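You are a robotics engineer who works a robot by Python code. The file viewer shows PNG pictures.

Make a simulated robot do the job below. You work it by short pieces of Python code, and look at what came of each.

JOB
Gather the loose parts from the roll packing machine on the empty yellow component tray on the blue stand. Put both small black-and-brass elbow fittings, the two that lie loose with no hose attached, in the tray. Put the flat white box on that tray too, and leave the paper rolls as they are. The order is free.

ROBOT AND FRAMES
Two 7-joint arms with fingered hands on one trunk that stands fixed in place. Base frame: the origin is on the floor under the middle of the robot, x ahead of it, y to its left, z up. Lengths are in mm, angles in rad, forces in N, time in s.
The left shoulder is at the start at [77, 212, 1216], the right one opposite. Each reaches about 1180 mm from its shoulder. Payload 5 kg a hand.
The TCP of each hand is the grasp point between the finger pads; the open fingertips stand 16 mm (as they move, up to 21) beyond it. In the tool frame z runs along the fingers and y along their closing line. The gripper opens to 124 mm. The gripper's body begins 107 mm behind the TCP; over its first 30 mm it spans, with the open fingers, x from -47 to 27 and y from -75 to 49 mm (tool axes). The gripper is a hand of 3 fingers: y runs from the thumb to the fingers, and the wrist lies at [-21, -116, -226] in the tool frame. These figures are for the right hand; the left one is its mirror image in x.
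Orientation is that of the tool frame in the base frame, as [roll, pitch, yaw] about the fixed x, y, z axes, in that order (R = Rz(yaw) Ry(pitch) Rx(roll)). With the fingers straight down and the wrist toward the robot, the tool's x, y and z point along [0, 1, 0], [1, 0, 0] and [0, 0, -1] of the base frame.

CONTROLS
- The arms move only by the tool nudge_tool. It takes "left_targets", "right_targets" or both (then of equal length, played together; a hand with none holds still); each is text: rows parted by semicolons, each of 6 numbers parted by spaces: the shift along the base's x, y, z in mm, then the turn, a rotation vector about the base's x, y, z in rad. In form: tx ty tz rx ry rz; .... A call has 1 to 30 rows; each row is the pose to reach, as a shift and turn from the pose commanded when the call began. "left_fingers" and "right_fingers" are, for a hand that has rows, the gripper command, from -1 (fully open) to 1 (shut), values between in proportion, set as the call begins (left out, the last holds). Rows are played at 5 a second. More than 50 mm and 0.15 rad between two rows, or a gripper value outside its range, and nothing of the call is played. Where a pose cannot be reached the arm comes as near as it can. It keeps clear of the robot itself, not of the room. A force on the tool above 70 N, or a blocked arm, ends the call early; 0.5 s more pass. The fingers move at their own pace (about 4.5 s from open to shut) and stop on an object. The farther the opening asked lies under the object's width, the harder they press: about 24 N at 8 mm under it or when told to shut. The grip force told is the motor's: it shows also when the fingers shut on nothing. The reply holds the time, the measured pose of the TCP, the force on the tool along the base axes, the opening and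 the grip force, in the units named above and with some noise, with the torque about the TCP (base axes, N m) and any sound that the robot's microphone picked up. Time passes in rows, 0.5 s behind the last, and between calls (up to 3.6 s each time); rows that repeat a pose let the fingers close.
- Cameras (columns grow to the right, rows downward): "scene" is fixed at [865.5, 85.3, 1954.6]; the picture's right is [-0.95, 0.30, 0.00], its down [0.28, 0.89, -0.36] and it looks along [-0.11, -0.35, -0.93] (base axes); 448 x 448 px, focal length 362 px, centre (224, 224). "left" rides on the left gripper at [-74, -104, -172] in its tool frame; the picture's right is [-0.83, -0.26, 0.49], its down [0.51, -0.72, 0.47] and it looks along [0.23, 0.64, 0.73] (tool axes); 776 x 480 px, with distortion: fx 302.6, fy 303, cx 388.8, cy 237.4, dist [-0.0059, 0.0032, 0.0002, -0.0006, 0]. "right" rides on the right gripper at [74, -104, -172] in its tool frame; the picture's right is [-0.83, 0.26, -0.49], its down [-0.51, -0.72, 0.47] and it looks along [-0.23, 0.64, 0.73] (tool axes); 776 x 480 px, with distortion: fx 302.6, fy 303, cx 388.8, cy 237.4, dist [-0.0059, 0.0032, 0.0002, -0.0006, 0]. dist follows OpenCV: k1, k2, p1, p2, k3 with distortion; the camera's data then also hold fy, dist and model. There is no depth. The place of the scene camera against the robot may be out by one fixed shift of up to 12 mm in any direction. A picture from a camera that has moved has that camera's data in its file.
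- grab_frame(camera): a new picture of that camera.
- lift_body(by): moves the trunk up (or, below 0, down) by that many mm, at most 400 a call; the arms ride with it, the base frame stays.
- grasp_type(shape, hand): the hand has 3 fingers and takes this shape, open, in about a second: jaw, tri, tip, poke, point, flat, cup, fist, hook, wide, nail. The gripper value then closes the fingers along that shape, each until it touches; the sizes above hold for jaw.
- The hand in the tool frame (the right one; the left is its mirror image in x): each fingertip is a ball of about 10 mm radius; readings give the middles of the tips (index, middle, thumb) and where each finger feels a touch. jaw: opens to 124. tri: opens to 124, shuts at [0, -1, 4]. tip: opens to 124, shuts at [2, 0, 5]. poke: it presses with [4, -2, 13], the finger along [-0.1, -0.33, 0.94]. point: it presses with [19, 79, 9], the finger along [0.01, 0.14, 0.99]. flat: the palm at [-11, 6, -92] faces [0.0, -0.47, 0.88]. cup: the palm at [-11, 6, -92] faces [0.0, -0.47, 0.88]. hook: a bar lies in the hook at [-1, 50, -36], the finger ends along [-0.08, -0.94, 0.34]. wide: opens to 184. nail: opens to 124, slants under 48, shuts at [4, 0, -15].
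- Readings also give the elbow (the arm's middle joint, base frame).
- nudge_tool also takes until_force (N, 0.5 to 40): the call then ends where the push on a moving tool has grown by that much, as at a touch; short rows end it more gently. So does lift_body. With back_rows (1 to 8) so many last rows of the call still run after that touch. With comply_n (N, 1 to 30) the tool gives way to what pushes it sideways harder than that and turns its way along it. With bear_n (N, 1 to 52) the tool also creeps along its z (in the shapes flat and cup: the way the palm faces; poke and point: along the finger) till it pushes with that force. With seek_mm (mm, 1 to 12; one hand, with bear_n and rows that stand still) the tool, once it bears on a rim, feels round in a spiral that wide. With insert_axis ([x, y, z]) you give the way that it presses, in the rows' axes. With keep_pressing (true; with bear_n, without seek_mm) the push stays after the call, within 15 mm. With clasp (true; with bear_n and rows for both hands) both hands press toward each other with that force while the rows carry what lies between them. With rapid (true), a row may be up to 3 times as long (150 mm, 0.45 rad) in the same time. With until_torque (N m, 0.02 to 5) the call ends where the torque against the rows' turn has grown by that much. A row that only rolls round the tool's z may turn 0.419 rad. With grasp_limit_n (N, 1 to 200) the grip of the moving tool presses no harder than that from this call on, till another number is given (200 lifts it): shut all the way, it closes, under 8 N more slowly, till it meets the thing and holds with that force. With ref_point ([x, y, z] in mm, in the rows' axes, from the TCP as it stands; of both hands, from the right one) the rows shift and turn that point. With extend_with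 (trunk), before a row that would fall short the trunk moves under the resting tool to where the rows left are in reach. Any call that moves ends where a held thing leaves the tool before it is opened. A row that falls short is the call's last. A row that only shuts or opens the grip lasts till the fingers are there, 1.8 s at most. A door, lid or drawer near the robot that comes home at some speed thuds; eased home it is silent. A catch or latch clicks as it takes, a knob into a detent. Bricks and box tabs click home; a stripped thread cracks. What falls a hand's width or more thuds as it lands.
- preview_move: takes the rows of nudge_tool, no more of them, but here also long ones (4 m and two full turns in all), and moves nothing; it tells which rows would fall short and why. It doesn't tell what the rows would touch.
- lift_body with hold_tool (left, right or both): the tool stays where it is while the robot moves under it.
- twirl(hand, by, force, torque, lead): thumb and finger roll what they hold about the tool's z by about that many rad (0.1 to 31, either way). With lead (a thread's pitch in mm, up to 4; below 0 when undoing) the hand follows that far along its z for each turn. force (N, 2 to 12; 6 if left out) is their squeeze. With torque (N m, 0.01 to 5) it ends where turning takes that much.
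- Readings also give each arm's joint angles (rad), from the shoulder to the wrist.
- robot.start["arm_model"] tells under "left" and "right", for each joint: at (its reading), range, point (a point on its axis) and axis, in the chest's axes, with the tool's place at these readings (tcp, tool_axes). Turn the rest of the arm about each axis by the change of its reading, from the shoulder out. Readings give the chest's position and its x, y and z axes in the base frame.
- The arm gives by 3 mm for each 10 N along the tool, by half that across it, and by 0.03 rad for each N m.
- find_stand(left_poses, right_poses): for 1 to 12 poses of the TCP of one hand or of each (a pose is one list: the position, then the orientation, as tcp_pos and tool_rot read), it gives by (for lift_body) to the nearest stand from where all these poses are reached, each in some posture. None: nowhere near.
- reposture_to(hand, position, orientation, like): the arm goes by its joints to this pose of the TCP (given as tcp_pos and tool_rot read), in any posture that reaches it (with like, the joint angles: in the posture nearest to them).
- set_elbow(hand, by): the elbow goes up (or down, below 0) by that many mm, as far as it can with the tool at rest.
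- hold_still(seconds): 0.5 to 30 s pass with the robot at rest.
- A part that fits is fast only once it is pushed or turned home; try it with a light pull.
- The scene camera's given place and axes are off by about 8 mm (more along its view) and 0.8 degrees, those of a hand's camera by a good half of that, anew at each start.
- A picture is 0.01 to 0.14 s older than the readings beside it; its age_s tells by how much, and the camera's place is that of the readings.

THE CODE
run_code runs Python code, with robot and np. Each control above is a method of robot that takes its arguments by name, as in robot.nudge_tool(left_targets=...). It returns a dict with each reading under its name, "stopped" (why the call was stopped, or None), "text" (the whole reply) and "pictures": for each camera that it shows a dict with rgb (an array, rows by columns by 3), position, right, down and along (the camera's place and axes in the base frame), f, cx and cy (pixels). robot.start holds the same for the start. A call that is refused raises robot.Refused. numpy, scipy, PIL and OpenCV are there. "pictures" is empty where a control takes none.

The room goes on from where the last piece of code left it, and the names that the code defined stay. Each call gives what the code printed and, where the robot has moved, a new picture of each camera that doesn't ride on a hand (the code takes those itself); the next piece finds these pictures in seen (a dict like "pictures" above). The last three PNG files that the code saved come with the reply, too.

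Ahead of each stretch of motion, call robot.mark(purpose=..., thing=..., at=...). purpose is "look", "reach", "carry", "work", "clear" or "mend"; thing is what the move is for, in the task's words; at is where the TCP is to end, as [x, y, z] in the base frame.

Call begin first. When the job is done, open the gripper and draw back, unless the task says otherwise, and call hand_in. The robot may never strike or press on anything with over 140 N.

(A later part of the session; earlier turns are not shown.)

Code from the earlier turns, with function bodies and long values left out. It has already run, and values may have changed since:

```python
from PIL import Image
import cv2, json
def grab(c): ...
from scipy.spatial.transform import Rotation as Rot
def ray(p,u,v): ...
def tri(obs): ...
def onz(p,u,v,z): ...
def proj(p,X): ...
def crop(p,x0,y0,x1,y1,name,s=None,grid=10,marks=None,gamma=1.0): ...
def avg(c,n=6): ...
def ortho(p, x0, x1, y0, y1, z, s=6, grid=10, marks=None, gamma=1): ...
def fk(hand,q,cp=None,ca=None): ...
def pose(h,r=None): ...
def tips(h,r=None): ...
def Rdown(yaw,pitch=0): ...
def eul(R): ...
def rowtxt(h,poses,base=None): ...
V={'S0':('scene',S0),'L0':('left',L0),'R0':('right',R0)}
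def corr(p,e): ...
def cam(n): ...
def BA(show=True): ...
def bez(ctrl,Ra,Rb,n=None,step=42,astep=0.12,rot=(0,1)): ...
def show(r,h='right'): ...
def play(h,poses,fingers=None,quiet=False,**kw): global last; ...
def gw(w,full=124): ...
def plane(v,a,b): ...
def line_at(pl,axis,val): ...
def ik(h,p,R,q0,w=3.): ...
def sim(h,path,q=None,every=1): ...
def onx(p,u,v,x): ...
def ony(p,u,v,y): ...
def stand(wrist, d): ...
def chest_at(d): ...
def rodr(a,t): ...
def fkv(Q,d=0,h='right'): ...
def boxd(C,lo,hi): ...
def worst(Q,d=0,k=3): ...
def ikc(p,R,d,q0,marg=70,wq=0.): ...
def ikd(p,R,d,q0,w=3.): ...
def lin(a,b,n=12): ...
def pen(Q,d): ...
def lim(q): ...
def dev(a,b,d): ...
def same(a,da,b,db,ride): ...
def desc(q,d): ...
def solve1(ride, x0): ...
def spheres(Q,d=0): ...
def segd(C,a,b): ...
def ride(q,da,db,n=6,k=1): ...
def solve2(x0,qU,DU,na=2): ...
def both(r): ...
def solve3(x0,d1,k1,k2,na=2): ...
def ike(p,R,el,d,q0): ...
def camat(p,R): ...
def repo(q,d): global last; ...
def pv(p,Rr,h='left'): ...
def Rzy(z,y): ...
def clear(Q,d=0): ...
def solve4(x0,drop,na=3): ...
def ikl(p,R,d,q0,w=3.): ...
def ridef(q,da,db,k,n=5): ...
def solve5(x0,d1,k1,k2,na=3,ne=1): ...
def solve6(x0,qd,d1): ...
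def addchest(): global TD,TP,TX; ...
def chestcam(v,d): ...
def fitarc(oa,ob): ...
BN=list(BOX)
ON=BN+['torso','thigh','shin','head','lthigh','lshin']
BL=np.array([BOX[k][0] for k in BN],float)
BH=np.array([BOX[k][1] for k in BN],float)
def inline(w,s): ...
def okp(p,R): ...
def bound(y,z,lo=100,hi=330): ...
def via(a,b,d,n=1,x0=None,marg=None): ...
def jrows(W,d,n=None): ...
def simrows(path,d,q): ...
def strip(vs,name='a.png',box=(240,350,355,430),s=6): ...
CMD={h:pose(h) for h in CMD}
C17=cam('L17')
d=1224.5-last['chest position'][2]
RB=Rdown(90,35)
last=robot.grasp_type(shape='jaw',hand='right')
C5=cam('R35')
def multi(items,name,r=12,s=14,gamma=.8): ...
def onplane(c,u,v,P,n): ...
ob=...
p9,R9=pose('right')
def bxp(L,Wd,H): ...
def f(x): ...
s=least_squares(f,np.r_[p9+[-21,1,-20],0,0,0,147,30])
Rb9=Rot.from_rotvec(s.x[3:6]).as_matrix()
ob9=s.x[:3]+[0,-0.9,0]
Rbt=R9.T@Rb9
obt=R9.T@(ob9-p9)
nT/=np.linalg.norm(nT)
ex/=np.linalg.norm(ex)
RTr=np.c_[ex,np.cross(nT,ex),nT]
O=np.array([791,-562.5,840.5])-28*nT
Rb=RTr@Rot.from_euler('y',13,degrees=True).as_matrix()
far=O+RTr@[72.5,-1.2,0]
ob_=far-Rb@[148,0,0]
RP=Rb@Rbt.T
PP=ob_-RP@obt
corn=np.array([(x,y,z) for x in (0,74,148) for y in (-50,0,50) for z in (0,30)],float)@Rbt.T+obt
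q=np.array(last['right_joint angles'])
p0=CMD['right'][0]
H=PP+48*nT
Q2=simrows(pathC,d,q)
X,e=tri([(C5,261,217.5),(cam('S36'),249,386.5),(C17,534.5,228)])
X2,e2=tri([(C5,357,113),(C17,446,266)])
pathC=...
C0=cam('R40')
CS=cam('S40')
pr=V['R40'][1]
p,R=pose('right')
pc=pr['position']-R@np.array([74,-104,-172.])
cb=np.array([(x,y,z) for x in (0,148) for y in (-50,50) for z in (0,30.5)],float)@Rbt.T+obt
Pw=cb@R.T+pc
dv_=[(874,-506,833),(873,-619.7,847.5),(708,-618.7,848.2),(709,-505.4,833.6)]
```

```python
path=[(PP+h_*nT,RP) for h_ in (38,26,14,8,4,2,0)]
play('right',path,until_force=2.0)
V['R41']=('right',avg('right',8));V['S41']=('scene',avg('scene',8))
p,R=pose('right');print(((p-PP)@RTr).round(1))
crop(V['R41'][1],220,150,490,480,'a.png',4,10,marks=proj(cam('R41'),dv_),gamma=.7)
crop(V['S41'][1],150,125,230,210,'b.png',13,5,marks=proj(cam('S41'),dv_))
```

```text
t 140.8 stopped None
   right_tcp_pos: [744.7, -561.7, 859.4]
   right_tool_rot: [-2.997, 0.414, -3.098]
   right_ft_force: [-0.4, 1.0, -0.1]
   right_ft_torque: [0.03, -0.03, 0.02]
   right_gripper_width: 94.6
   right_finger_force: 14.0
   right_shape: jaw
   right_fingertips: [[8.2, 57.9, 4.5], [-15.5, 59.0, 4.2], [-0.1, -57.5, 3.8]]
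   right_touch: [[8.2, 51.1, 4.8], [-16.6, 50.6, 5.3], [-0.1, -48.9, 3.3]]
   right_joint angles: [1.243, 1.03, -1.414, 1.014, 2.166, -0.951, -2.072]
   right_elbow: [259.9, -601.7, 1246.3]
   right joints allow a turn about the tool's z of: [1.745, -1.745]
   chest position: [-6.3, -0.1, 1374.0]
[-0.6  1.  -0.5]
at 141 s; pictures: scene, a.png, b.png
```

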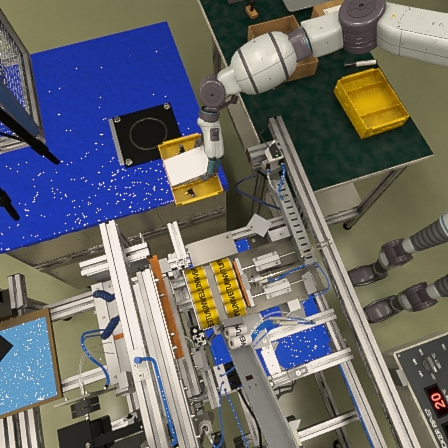

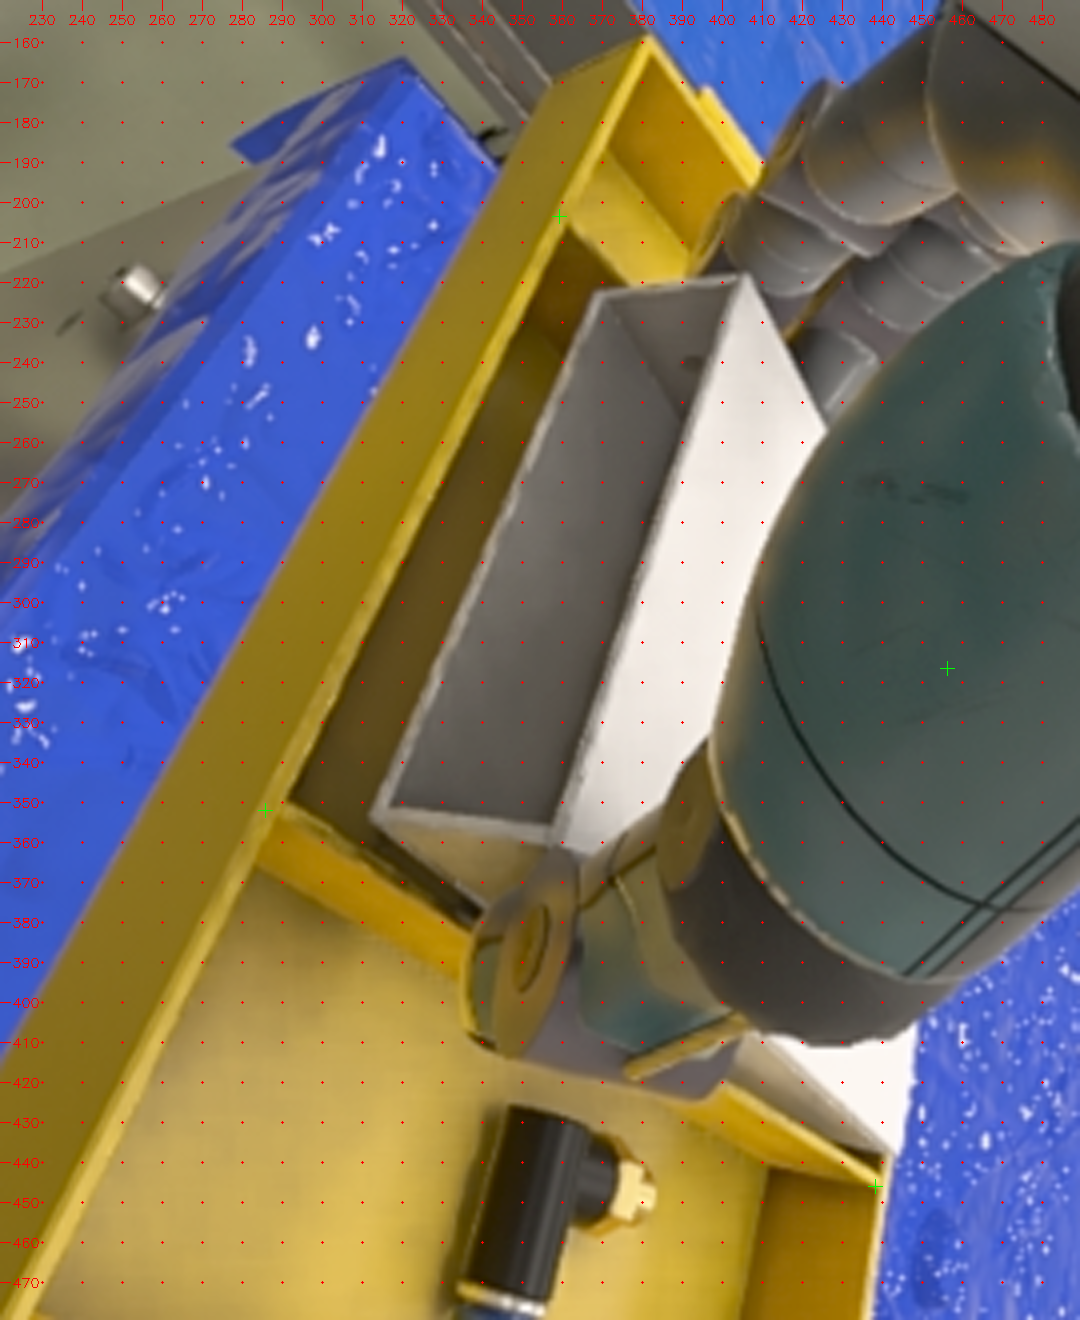

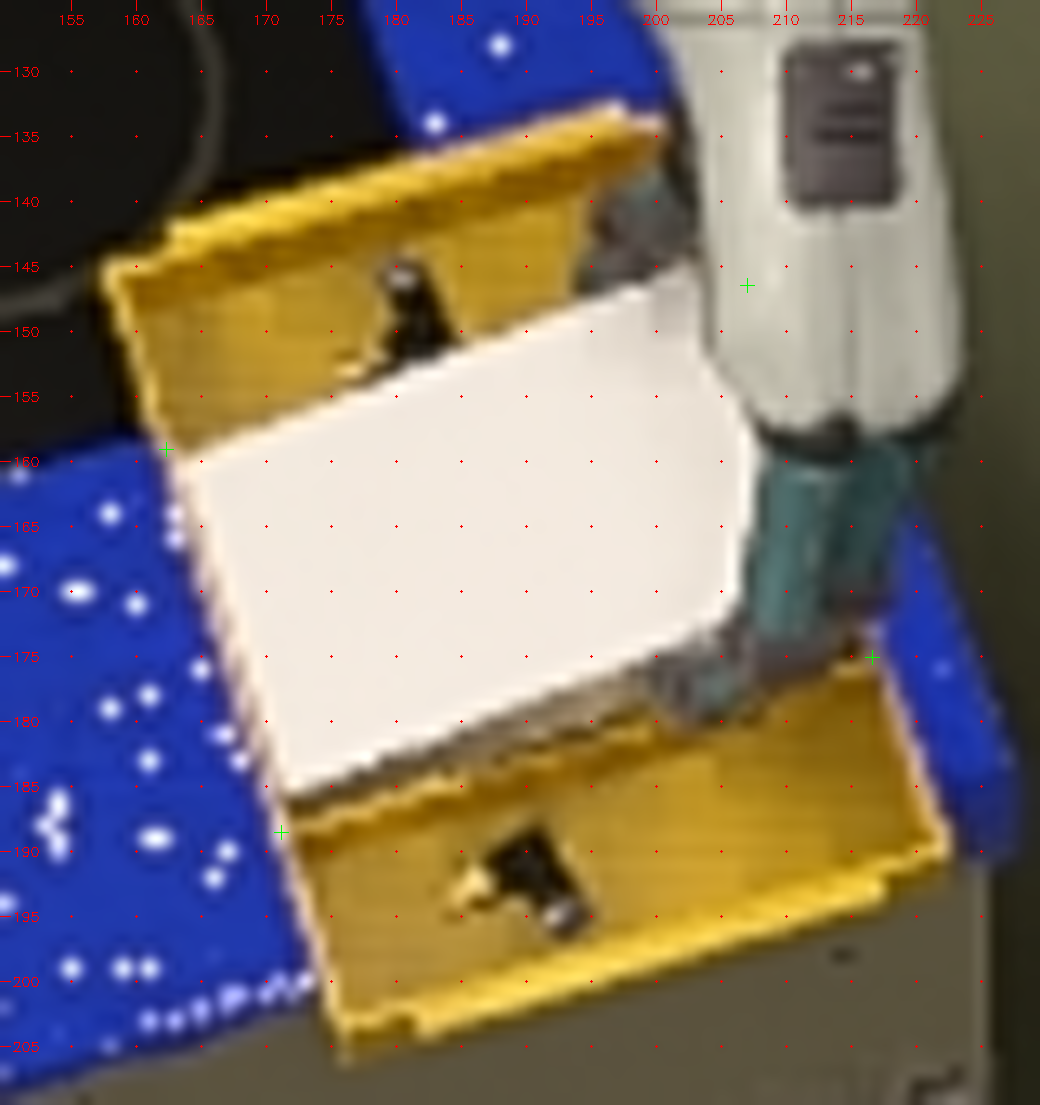

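```python
E=np.array([640,-590,1100.])
robot.mark(purpose='clear',thing='flat white box',at=[float(v) for v in E])
path=[(PP,RP)]*3+bez([PP,PP+120*nT,[715,-575,1060],E],RP,RP,step=40)
Q3=simrows(path,d,np.array(last['right_joint angles']));print(worst(Q3[7:],d,4))
if clear(Q3,d)[:,:,ON.index('duct')].min()>40:
    play('right',path,fingers=-1)
    V['R42']=('right',avg('right',8));V['S42']=('scene',avg('scene',10))
    crop(V['R42'][1],0,100,560,480,'a.png',2,40,gamma=.8)
    crop(V['S42'][1],150,125,230,210,'b.png',13,5,marks=proj(cam('S42'),dv_))
```

```text
12 rows -> [ 1.49  1.41 -1.38  1.5   2.07 -1.14 -1.76] tcp [ 640. -590. 1100.] z [ 0.41 -0.13 -0.9 ] el [ 123. -679. 1350.] wr [ 566. -675. 1328.] ['tray/h8@0:1', 'stand/h8@0:44', 'duct/h3@5:61', 'leg2/h3@2:90']
['duct/h6@0:67', 'duct2/h6@0:154', 'tray/h8@0:157', 'toprail/h8@4:158']
t 145.1 stopped None
   right_tcp_pos: [641.9, -589.6, 1098.5]
   right_tool_rot: [-2.995, 0.416, -3.095]
   right_ft_force: [1.0, 0.5, 0.1]
   right_ft_torque: [0.04, -0.02, -0.01]
   right_gripper_width: 117.2
   right_finger_force: 0.1
   right_shape: jaw
   right_fingertips: [[8.9, 70.5, 4.0], [-16.4, 72.1, 4.8], [-0.5, -73.2, 1.5]]
   right_joint angles: [1.473, 1.405, -1.358, 1.496, 2.066, -1.147, -1.766]
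   right_elbow: [122.0, -677.8, 1350.3]
   right joints allow a turn about the tool's z of: [1.047, -1.92]
   chest position: [-6.4, -0.2, 1374.2]
at 149 s; pictures: scene, a.png, b.png
```

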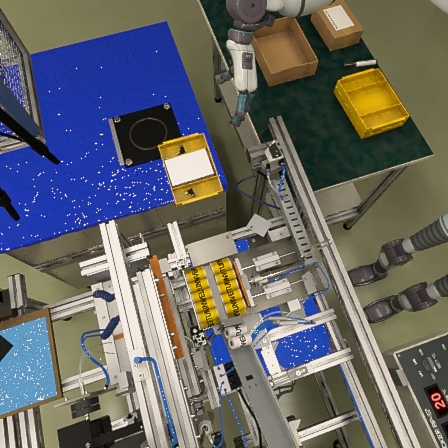

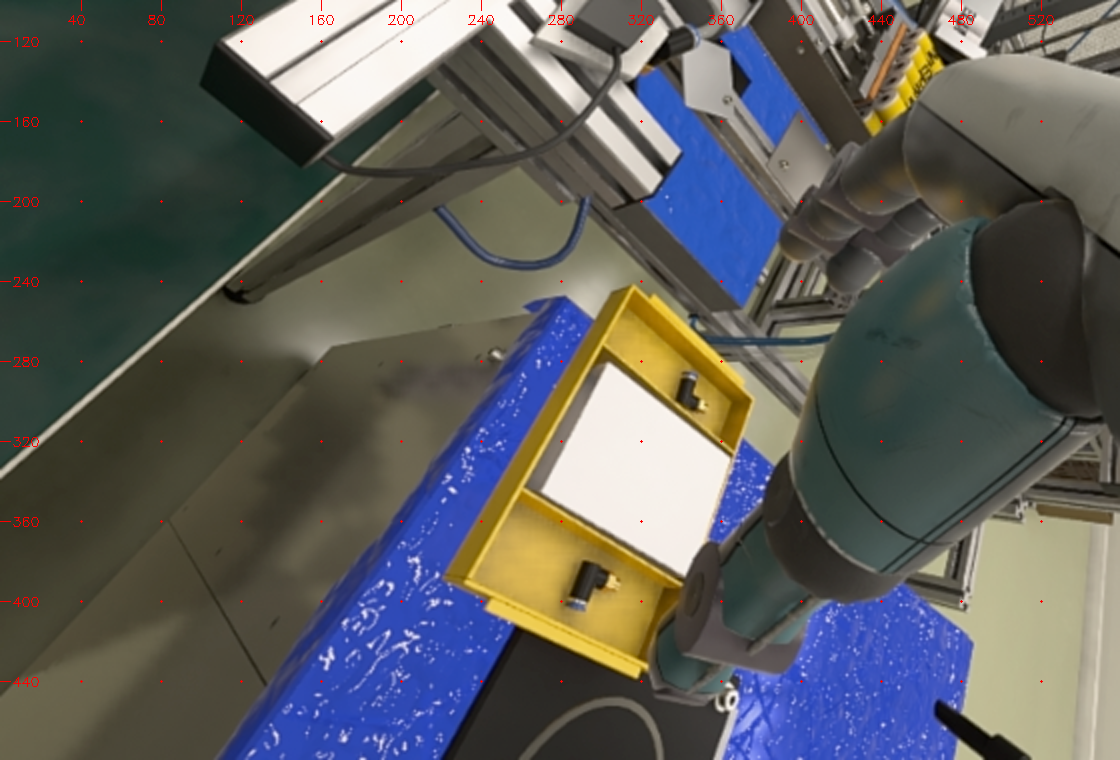

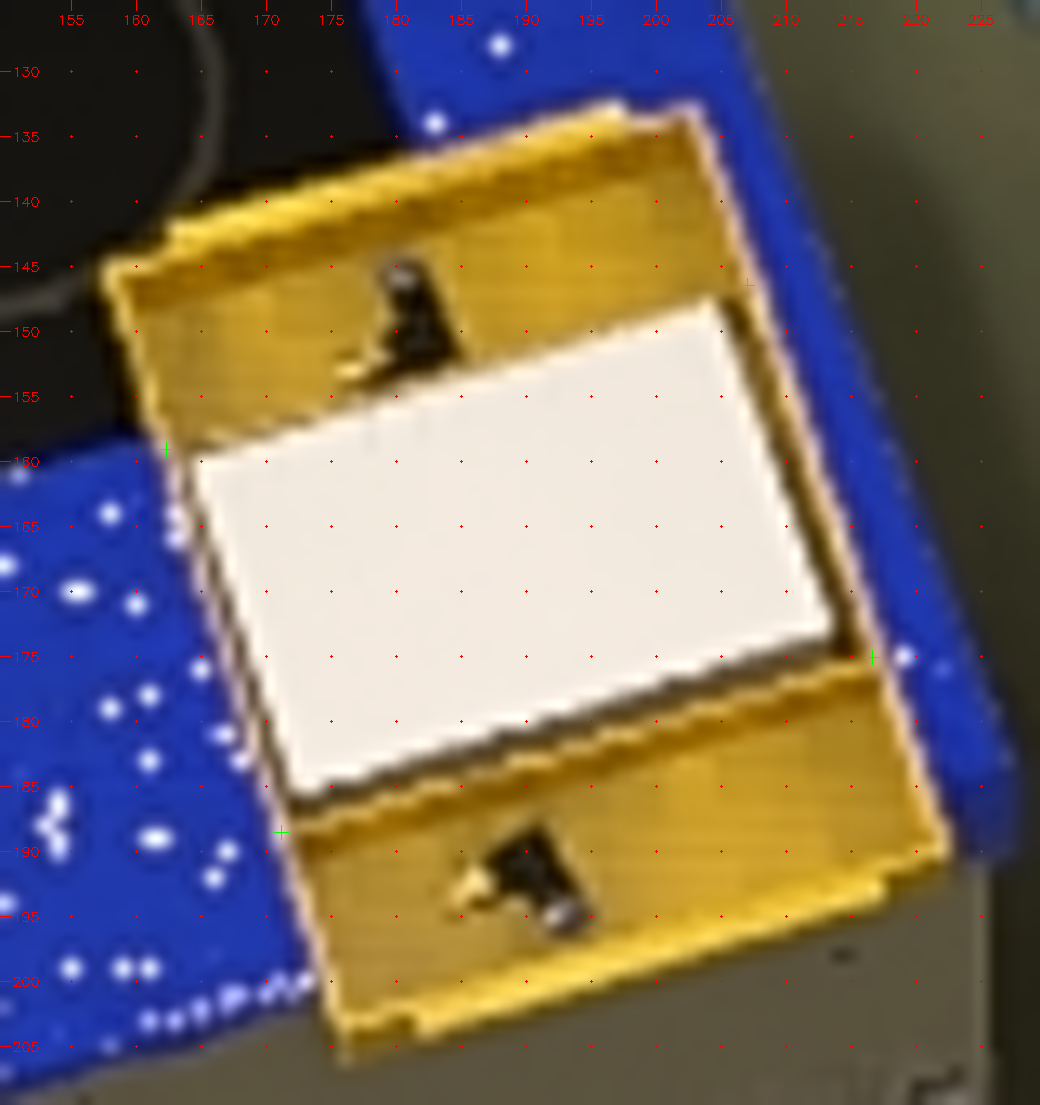

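```python
a=V['S0'][1]['rgb'];b=V['S42'][1]['rgb']
df=np.clip(np.abs(a.astype(int)-b.astype(int))*3,0,255).astype(np.uint8)
Image.fromarray(cv2.resize(np.hstack([a,b]),None,fx=2,fy=2,interpolation=cv2.INTER_CUBIC)).save('a.png')
Image.fromarray(cv2.resize(df,None,fx=2,fy=2)).save('b.png')
```

```text
at 149 s; pictures: a.png, b.png
```

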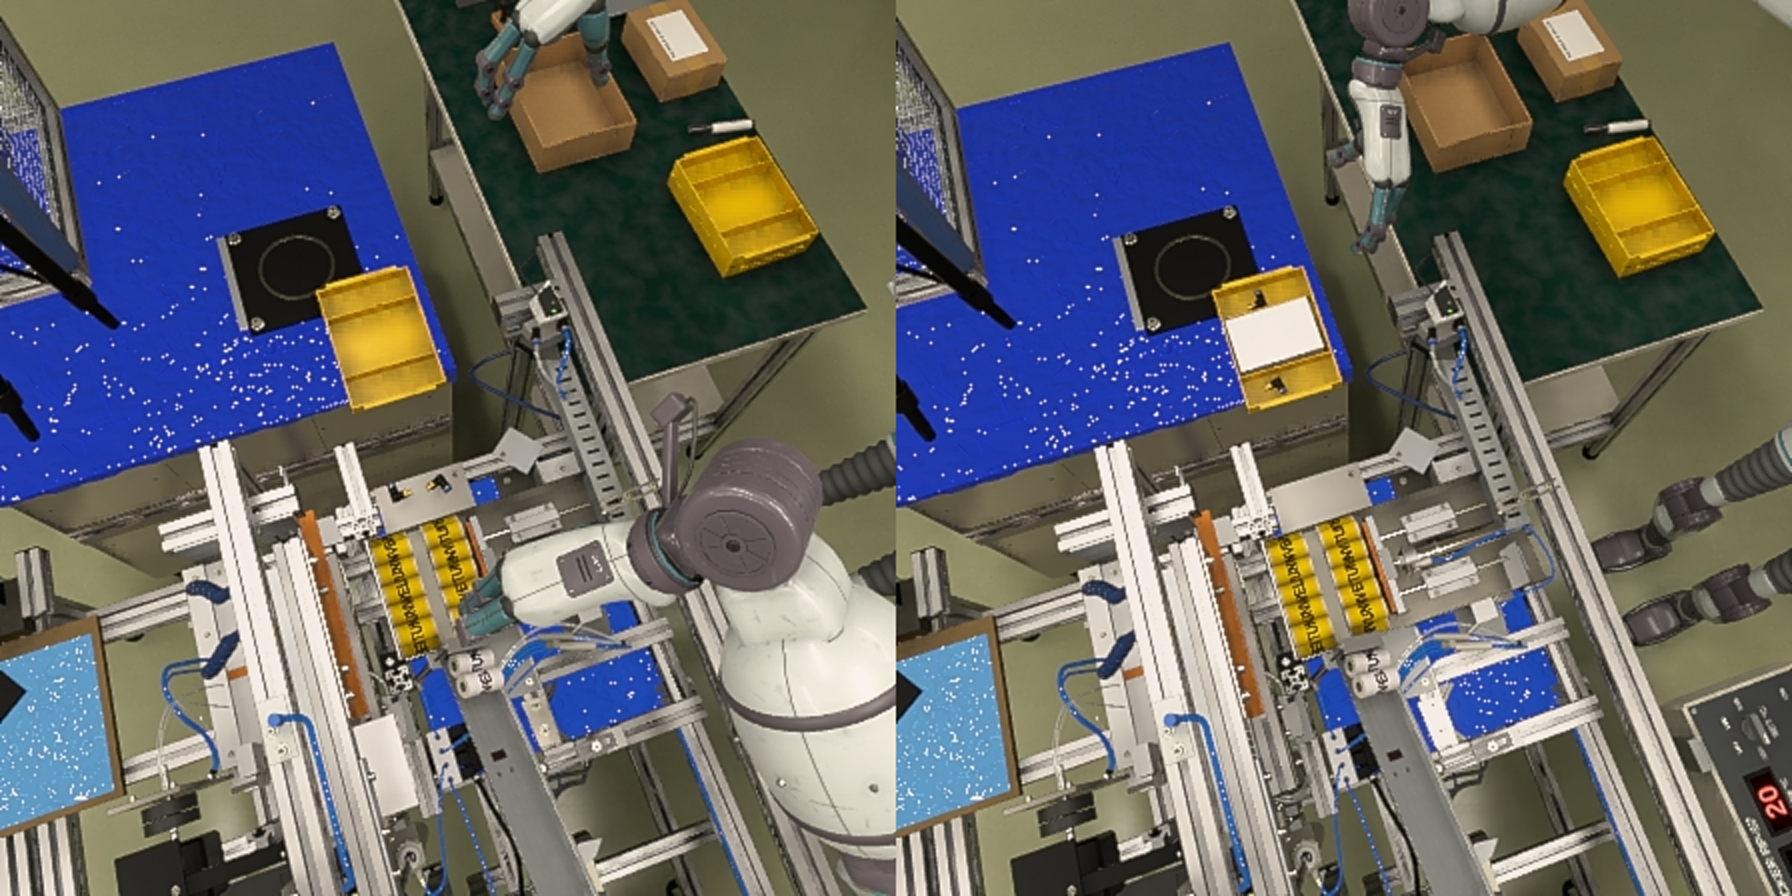

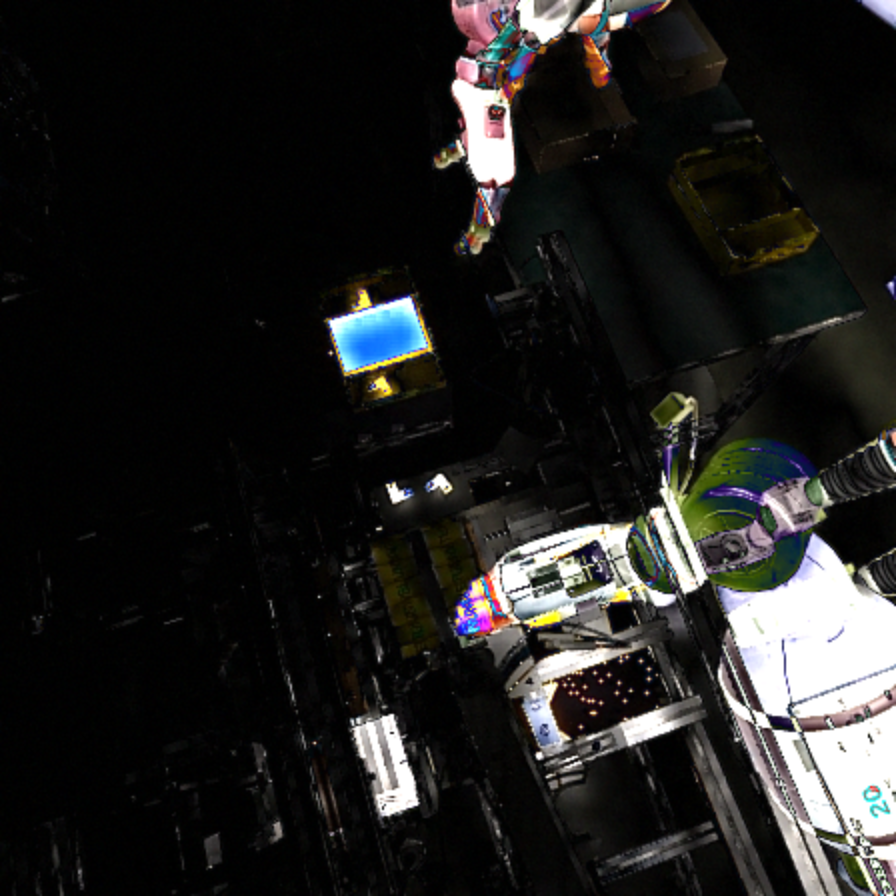

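Request:
hand_in()

```text
Handed in.
```

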